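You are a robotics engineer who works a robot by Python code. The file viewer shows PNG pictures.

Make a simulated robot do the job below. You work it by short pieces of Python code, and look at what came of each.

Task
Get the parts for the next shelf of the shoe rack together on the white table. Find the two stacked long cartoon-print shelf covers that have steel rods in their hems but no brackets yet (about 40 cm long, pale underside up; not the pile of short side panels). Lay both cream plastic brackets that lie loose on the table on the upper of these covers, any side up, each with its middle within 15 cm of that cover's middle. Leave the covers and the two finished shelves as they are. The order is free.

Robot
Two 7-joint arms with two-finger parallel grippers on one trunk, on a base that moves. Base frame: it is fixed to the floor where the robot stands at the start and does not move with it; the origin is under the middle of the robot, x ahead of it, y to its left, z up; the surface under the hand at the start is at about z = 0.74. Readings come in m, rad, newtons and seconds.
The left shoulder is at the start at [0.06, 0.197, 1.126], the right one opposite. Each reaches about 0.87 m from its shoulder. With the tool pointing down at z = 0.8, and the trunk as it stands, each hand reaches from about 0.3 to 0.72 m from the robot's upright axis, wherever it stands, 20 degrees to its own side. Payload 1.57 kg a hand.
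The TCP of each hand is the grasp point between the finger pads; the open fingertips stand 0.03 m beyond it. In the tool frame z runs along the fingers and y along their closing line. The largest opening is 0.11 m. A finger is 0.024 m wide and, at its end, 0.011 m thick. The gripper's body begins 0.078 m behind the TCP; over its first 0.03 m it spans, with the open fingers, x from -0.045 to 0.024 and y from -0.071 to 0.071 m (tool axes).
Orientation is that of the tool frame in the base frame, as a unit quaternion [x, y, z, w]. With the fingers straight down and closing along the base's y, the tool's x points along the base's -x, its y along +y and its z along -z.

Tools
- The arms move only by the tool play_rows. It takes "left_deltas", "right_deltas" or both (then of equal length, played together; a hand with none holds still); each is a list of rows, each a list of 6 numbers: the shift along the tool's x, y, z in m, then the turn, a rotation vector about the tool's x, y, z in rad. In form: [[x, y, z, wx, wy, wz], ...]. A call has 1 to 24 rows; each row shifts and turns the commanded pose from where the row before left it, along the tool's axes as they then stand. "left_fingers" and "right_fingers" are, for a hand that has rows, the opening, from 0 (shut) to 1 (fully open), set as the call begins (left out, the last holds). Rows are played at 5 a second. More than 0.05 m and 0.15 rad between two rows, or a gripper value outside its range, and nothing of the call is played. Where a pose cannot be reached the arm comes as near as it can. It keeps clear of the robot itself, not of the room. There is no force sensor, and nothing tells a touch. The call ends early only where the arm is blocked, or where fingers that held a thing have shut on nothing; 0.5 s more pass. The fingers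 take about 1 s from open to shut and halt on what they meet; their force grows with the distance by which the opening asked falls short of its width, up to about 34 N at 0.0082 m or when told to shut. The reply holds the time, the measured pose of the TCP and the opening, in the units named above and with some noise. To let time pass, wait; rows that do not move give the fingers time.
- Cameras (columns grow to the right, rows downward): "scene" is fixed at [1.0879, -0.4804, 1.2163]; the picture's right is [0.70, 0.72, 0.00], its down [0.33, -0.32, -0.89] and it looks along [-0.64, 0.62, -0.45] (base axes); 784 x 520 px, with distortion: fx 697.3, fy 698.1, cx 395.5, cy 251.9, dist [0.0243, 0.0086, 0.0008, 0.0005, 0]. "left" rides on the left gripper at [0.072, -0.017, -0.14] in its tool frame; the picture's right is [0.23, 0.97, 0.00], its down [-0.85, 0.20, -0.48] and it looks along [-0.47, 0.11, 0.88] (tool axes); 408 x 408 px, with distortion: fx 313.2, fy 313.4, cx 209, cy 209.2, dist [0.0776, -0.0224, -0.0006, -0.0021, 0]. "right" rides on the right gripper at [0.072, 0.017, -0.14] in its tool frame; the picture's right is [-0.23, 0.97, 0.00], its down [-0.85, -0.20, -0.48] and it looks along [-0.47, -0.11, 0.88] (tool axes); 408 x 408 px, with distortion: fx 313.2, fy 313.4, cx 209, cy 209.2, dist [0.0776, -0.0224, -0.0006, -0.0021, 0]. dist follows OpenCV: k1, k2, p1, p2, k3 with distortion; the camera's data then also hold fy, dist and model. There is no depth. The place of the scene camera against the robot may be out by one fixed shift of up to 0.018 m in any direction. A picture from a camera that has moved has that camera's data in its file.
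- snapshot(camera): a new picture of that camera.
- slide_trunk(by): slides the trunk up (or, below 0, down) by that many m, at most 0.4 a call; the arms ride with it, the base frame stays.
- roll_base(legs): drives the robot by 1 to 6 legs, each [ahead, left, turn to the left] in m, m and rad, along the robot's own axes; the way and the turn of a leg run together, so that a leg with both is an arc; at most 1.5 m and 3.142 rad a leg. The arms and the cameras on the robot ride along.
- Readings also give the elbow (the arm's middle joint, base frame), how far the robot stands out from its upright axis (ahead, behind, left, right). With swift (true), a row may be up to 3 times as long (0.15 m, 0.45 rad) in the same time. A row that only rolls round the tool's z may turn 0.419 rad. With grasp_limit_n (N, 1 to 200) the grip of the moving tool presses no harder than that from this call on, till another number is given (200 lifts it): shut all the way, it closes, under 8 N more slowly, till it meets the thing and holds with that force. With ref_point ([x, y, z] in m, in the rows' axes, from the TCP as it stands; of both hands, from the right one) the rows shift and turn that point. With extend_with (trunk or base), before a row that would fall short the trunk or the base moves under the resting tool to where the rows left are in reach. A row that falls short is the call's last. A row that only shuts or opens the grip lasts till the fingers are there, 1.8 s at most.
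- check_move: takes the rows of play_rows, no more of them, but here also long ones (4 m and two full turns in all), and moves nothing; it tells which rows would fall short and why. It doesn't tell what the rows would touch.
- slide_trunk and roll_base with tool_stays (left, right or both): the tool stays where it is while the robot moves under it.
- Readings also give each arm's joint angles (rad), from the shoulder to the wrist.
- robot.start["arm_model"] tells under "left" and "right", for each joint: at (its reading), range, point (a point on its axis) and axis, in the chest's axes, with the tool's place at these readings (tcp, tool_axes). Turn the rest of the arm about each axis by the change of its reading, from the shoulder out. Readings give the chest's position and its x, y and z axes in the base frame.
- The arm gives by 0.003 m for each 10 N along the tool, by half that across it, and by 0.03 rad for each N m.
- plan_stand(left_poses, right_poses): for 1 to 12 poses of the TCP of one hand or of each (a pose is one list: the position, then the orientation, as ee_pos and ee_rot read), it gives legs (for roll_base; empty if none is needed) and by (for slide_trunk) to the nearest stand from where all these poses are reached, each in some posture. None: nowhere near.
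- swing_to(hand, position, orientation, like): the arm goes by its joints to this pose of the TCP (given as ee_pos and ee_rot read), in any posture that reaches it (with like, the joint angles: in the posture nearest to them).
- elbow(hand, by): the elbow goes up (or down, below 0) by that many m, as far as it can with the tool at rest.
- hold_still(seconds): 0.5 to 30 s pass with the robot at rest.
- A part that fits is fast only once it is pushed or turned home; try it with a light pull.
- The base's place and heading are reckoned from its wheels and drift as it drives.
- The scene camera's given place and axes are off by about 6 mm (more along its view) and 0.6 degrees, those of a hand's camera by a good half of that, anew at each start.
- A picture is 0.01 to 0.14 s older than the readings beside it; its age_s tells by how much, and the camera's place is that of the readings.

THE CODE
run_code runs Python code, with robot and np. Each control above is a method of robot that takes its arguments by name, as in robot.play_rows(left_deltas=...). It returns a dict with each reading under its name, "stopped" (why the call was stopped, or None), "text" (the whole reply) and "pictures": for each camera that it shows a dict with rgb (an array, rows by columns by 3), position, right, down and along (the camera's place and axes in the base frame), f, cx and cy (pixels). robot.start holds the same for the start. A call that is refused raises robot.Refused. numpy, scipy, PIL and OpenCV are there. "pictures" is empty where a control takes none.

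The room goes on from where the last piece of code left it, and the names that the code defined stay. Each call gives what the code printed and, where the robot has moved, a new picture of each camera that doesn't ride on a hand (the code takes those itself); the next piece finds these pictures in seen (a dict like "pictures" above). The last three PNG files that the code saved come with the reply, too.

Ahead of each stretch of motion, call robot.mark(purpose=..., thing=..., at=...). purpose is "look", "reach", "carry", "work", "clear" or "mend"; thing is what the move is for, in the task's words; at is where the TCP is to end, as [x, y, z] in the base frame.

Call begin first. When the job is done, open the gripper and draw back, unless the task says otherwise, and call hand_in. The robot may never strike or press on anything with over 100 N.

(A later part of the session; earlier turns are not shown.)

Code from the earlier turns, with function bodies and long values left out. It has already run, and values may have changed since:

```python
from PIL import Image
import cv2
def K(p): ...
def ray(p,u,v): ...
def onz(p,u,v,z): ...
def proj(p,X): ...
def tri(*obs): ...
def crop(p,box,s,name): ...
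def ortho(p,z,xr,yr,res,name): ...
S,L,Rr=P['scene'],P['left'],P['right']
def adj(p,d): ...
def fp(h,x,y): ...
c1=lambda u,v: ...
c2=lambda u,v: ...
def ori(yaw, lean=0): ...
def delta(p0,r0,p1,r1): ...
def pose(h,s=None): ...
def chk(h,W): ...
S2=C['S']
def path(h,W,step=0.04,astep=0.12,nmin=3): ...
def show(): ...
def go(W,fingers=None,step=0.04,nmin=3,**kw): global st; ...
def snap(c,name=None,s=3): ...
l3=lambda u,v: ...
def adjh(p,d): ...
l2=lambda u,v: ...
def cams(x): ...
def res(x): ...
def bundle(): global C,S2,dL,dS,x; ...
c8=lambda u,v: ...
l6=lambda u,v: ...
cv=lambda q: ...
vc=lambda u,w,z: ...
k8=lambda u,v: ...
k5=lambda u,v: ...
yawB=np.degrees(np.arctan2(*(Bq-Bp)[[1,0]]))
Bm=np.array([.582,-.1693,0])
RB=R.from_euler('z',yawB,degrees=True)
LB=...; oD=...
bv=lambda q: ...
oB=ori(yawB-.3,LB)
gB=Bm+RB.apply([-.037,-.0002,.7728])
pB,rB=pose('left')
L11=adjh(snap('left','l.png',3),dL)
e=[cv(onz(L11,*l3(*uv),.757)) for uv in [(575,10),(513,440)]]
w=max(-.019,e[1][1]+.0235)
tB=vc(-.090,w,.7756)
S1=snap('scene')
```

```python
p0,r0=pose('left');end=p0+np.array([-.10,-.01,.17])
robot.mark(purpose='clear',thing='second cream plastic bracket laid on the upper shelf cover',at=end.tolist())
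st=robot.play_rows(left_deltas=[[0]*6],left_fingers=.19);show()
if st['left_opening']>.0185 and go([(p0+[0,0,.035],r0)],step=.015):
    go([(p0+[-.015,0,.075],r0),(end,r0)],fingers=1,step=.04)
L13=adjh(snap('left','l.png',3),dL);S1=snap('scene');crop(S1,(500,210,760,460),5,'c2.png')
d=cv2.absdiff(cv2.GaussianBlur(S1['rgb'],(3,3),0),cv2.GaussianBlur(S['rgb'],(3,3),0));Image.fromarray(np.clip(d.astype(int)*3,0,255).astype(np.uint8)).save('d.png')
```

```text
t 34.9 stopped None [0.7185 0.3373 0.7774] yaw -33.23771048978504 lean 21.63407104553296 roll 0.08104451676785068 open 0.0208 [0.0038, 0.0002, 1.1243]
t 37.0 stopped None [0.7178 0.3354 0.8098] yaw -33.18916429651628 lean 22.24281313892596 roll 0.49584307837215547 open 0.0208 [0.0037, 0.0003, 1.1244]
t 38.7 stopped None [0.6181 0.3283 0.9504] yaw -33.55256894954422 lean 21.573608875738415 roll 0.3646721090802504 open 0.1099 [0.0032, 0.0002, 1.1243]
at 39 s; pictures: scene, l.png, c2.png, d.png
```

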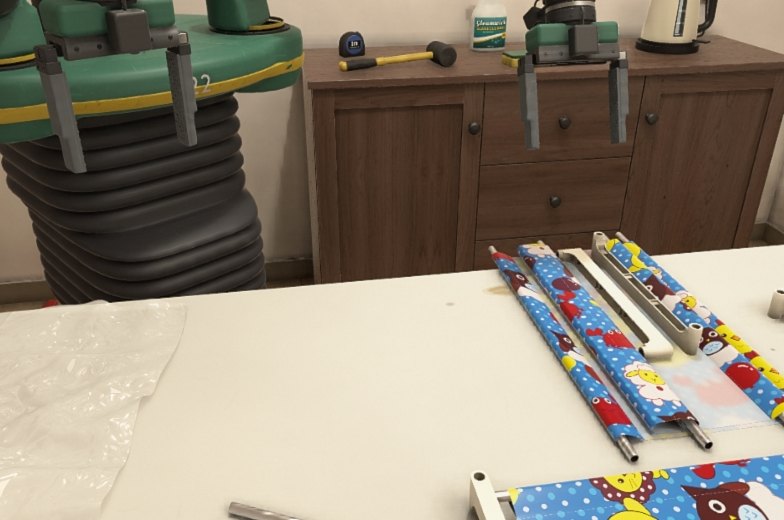

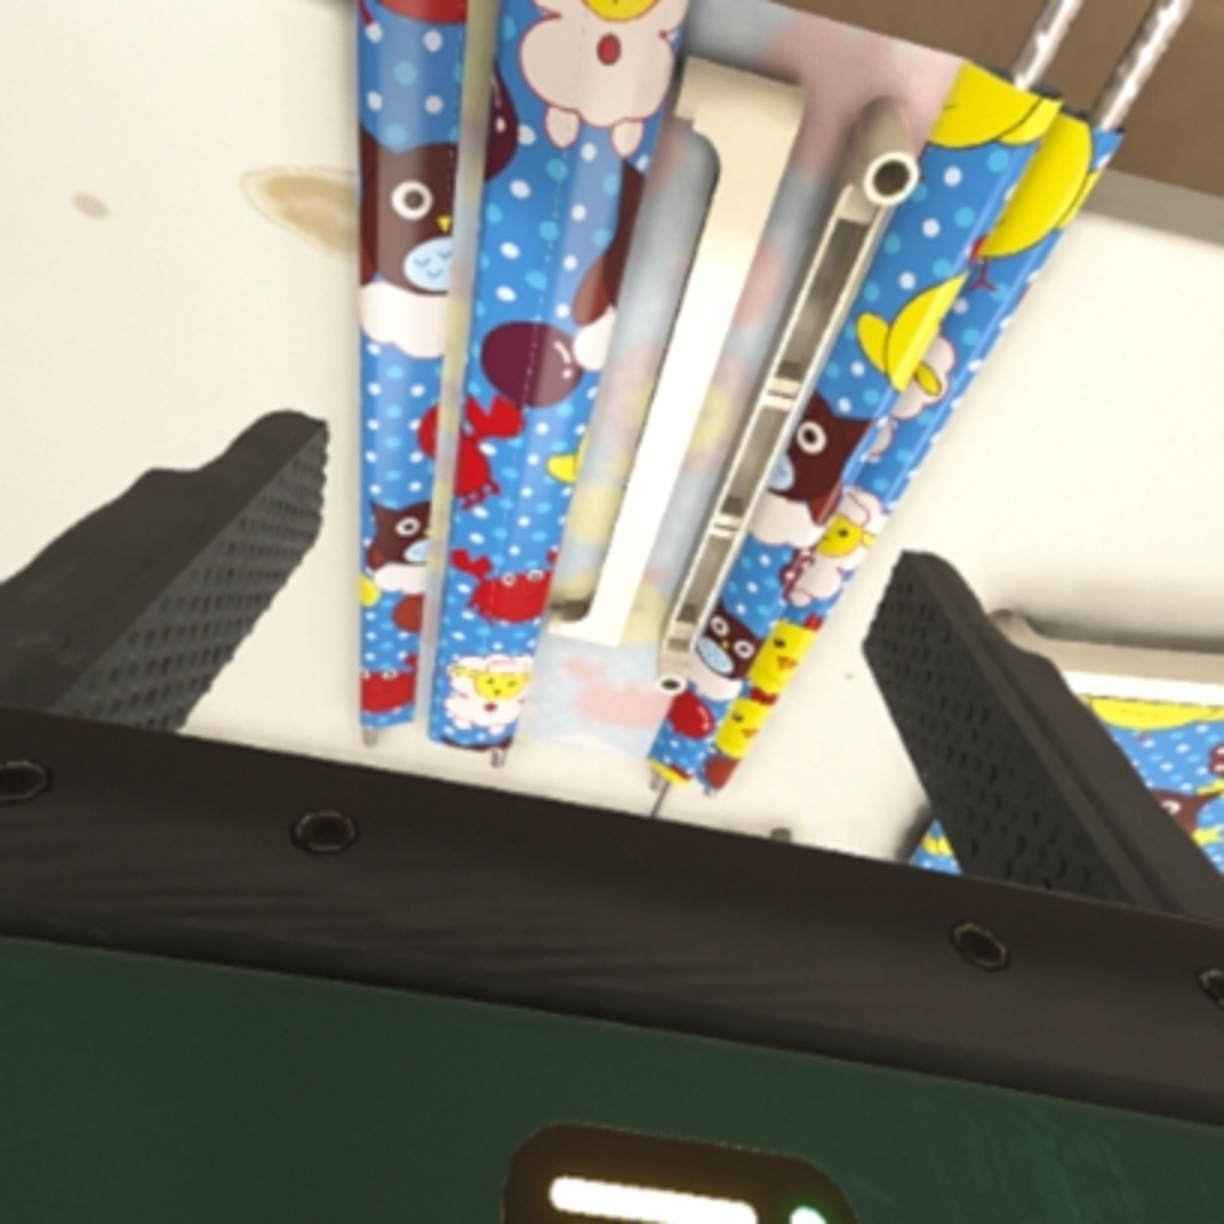

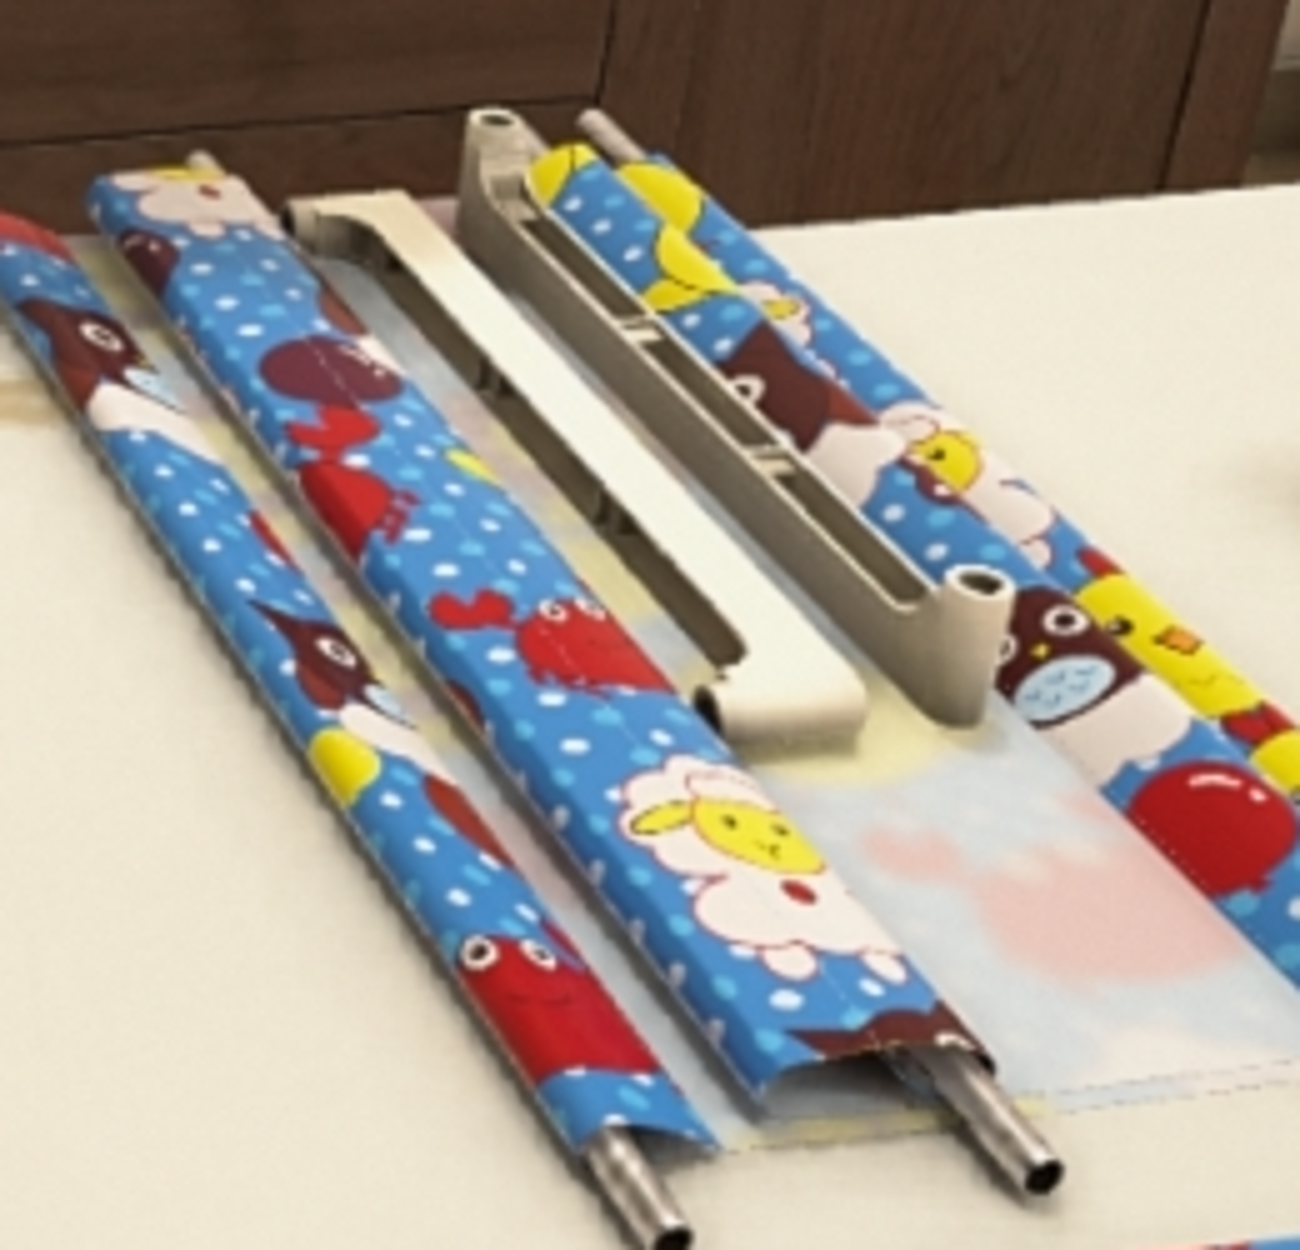

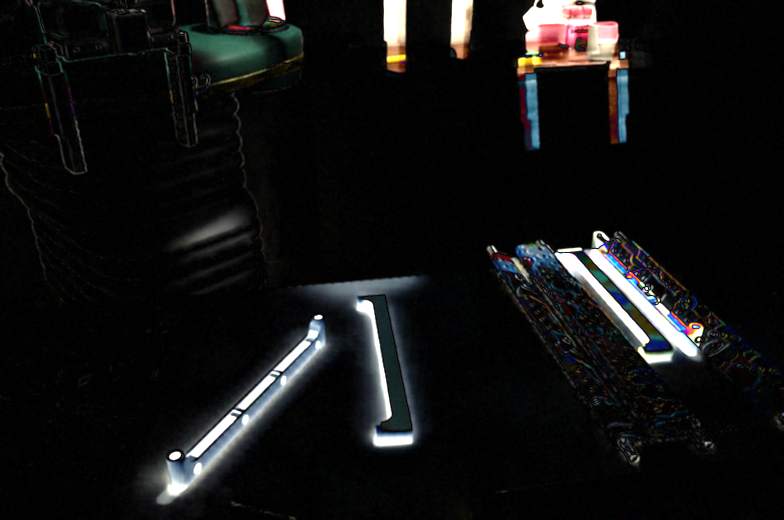

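```python
mid=np.array([0,(-.131+.027)/2])
A=(cv(onz(L13,*l3(750,72),.75))+cv(onz(L13,*l3(590,640),.754)))/2
B=(cv(tri((L13,*l3(891,178)),(S1,*k5(493,120)))[0])+cv(tri((L13,*l3(670,684)),(S1,*k5(979,583)))[0]))/2
print(A,B,np.linalg.norm(A[:2]-mid),np.linalg.norm(B[:2]-mid))
print('cover shift',cv(onz(S1,*k5(209,192),.757))-cv(onz(S2,*c2(285,115),.757)))
```

```text
[-0.0516 -0.0583  0.752 ] [-0.0506 -0.0161  0.7766] 0.052002786900168595 0.062082827323855366
cover shift [-0.0009  0.0012  0.    ]
at 39 s; pictures: none, as the robot has not moved
```

Request:
hand_in()

```text
Handed in.
```

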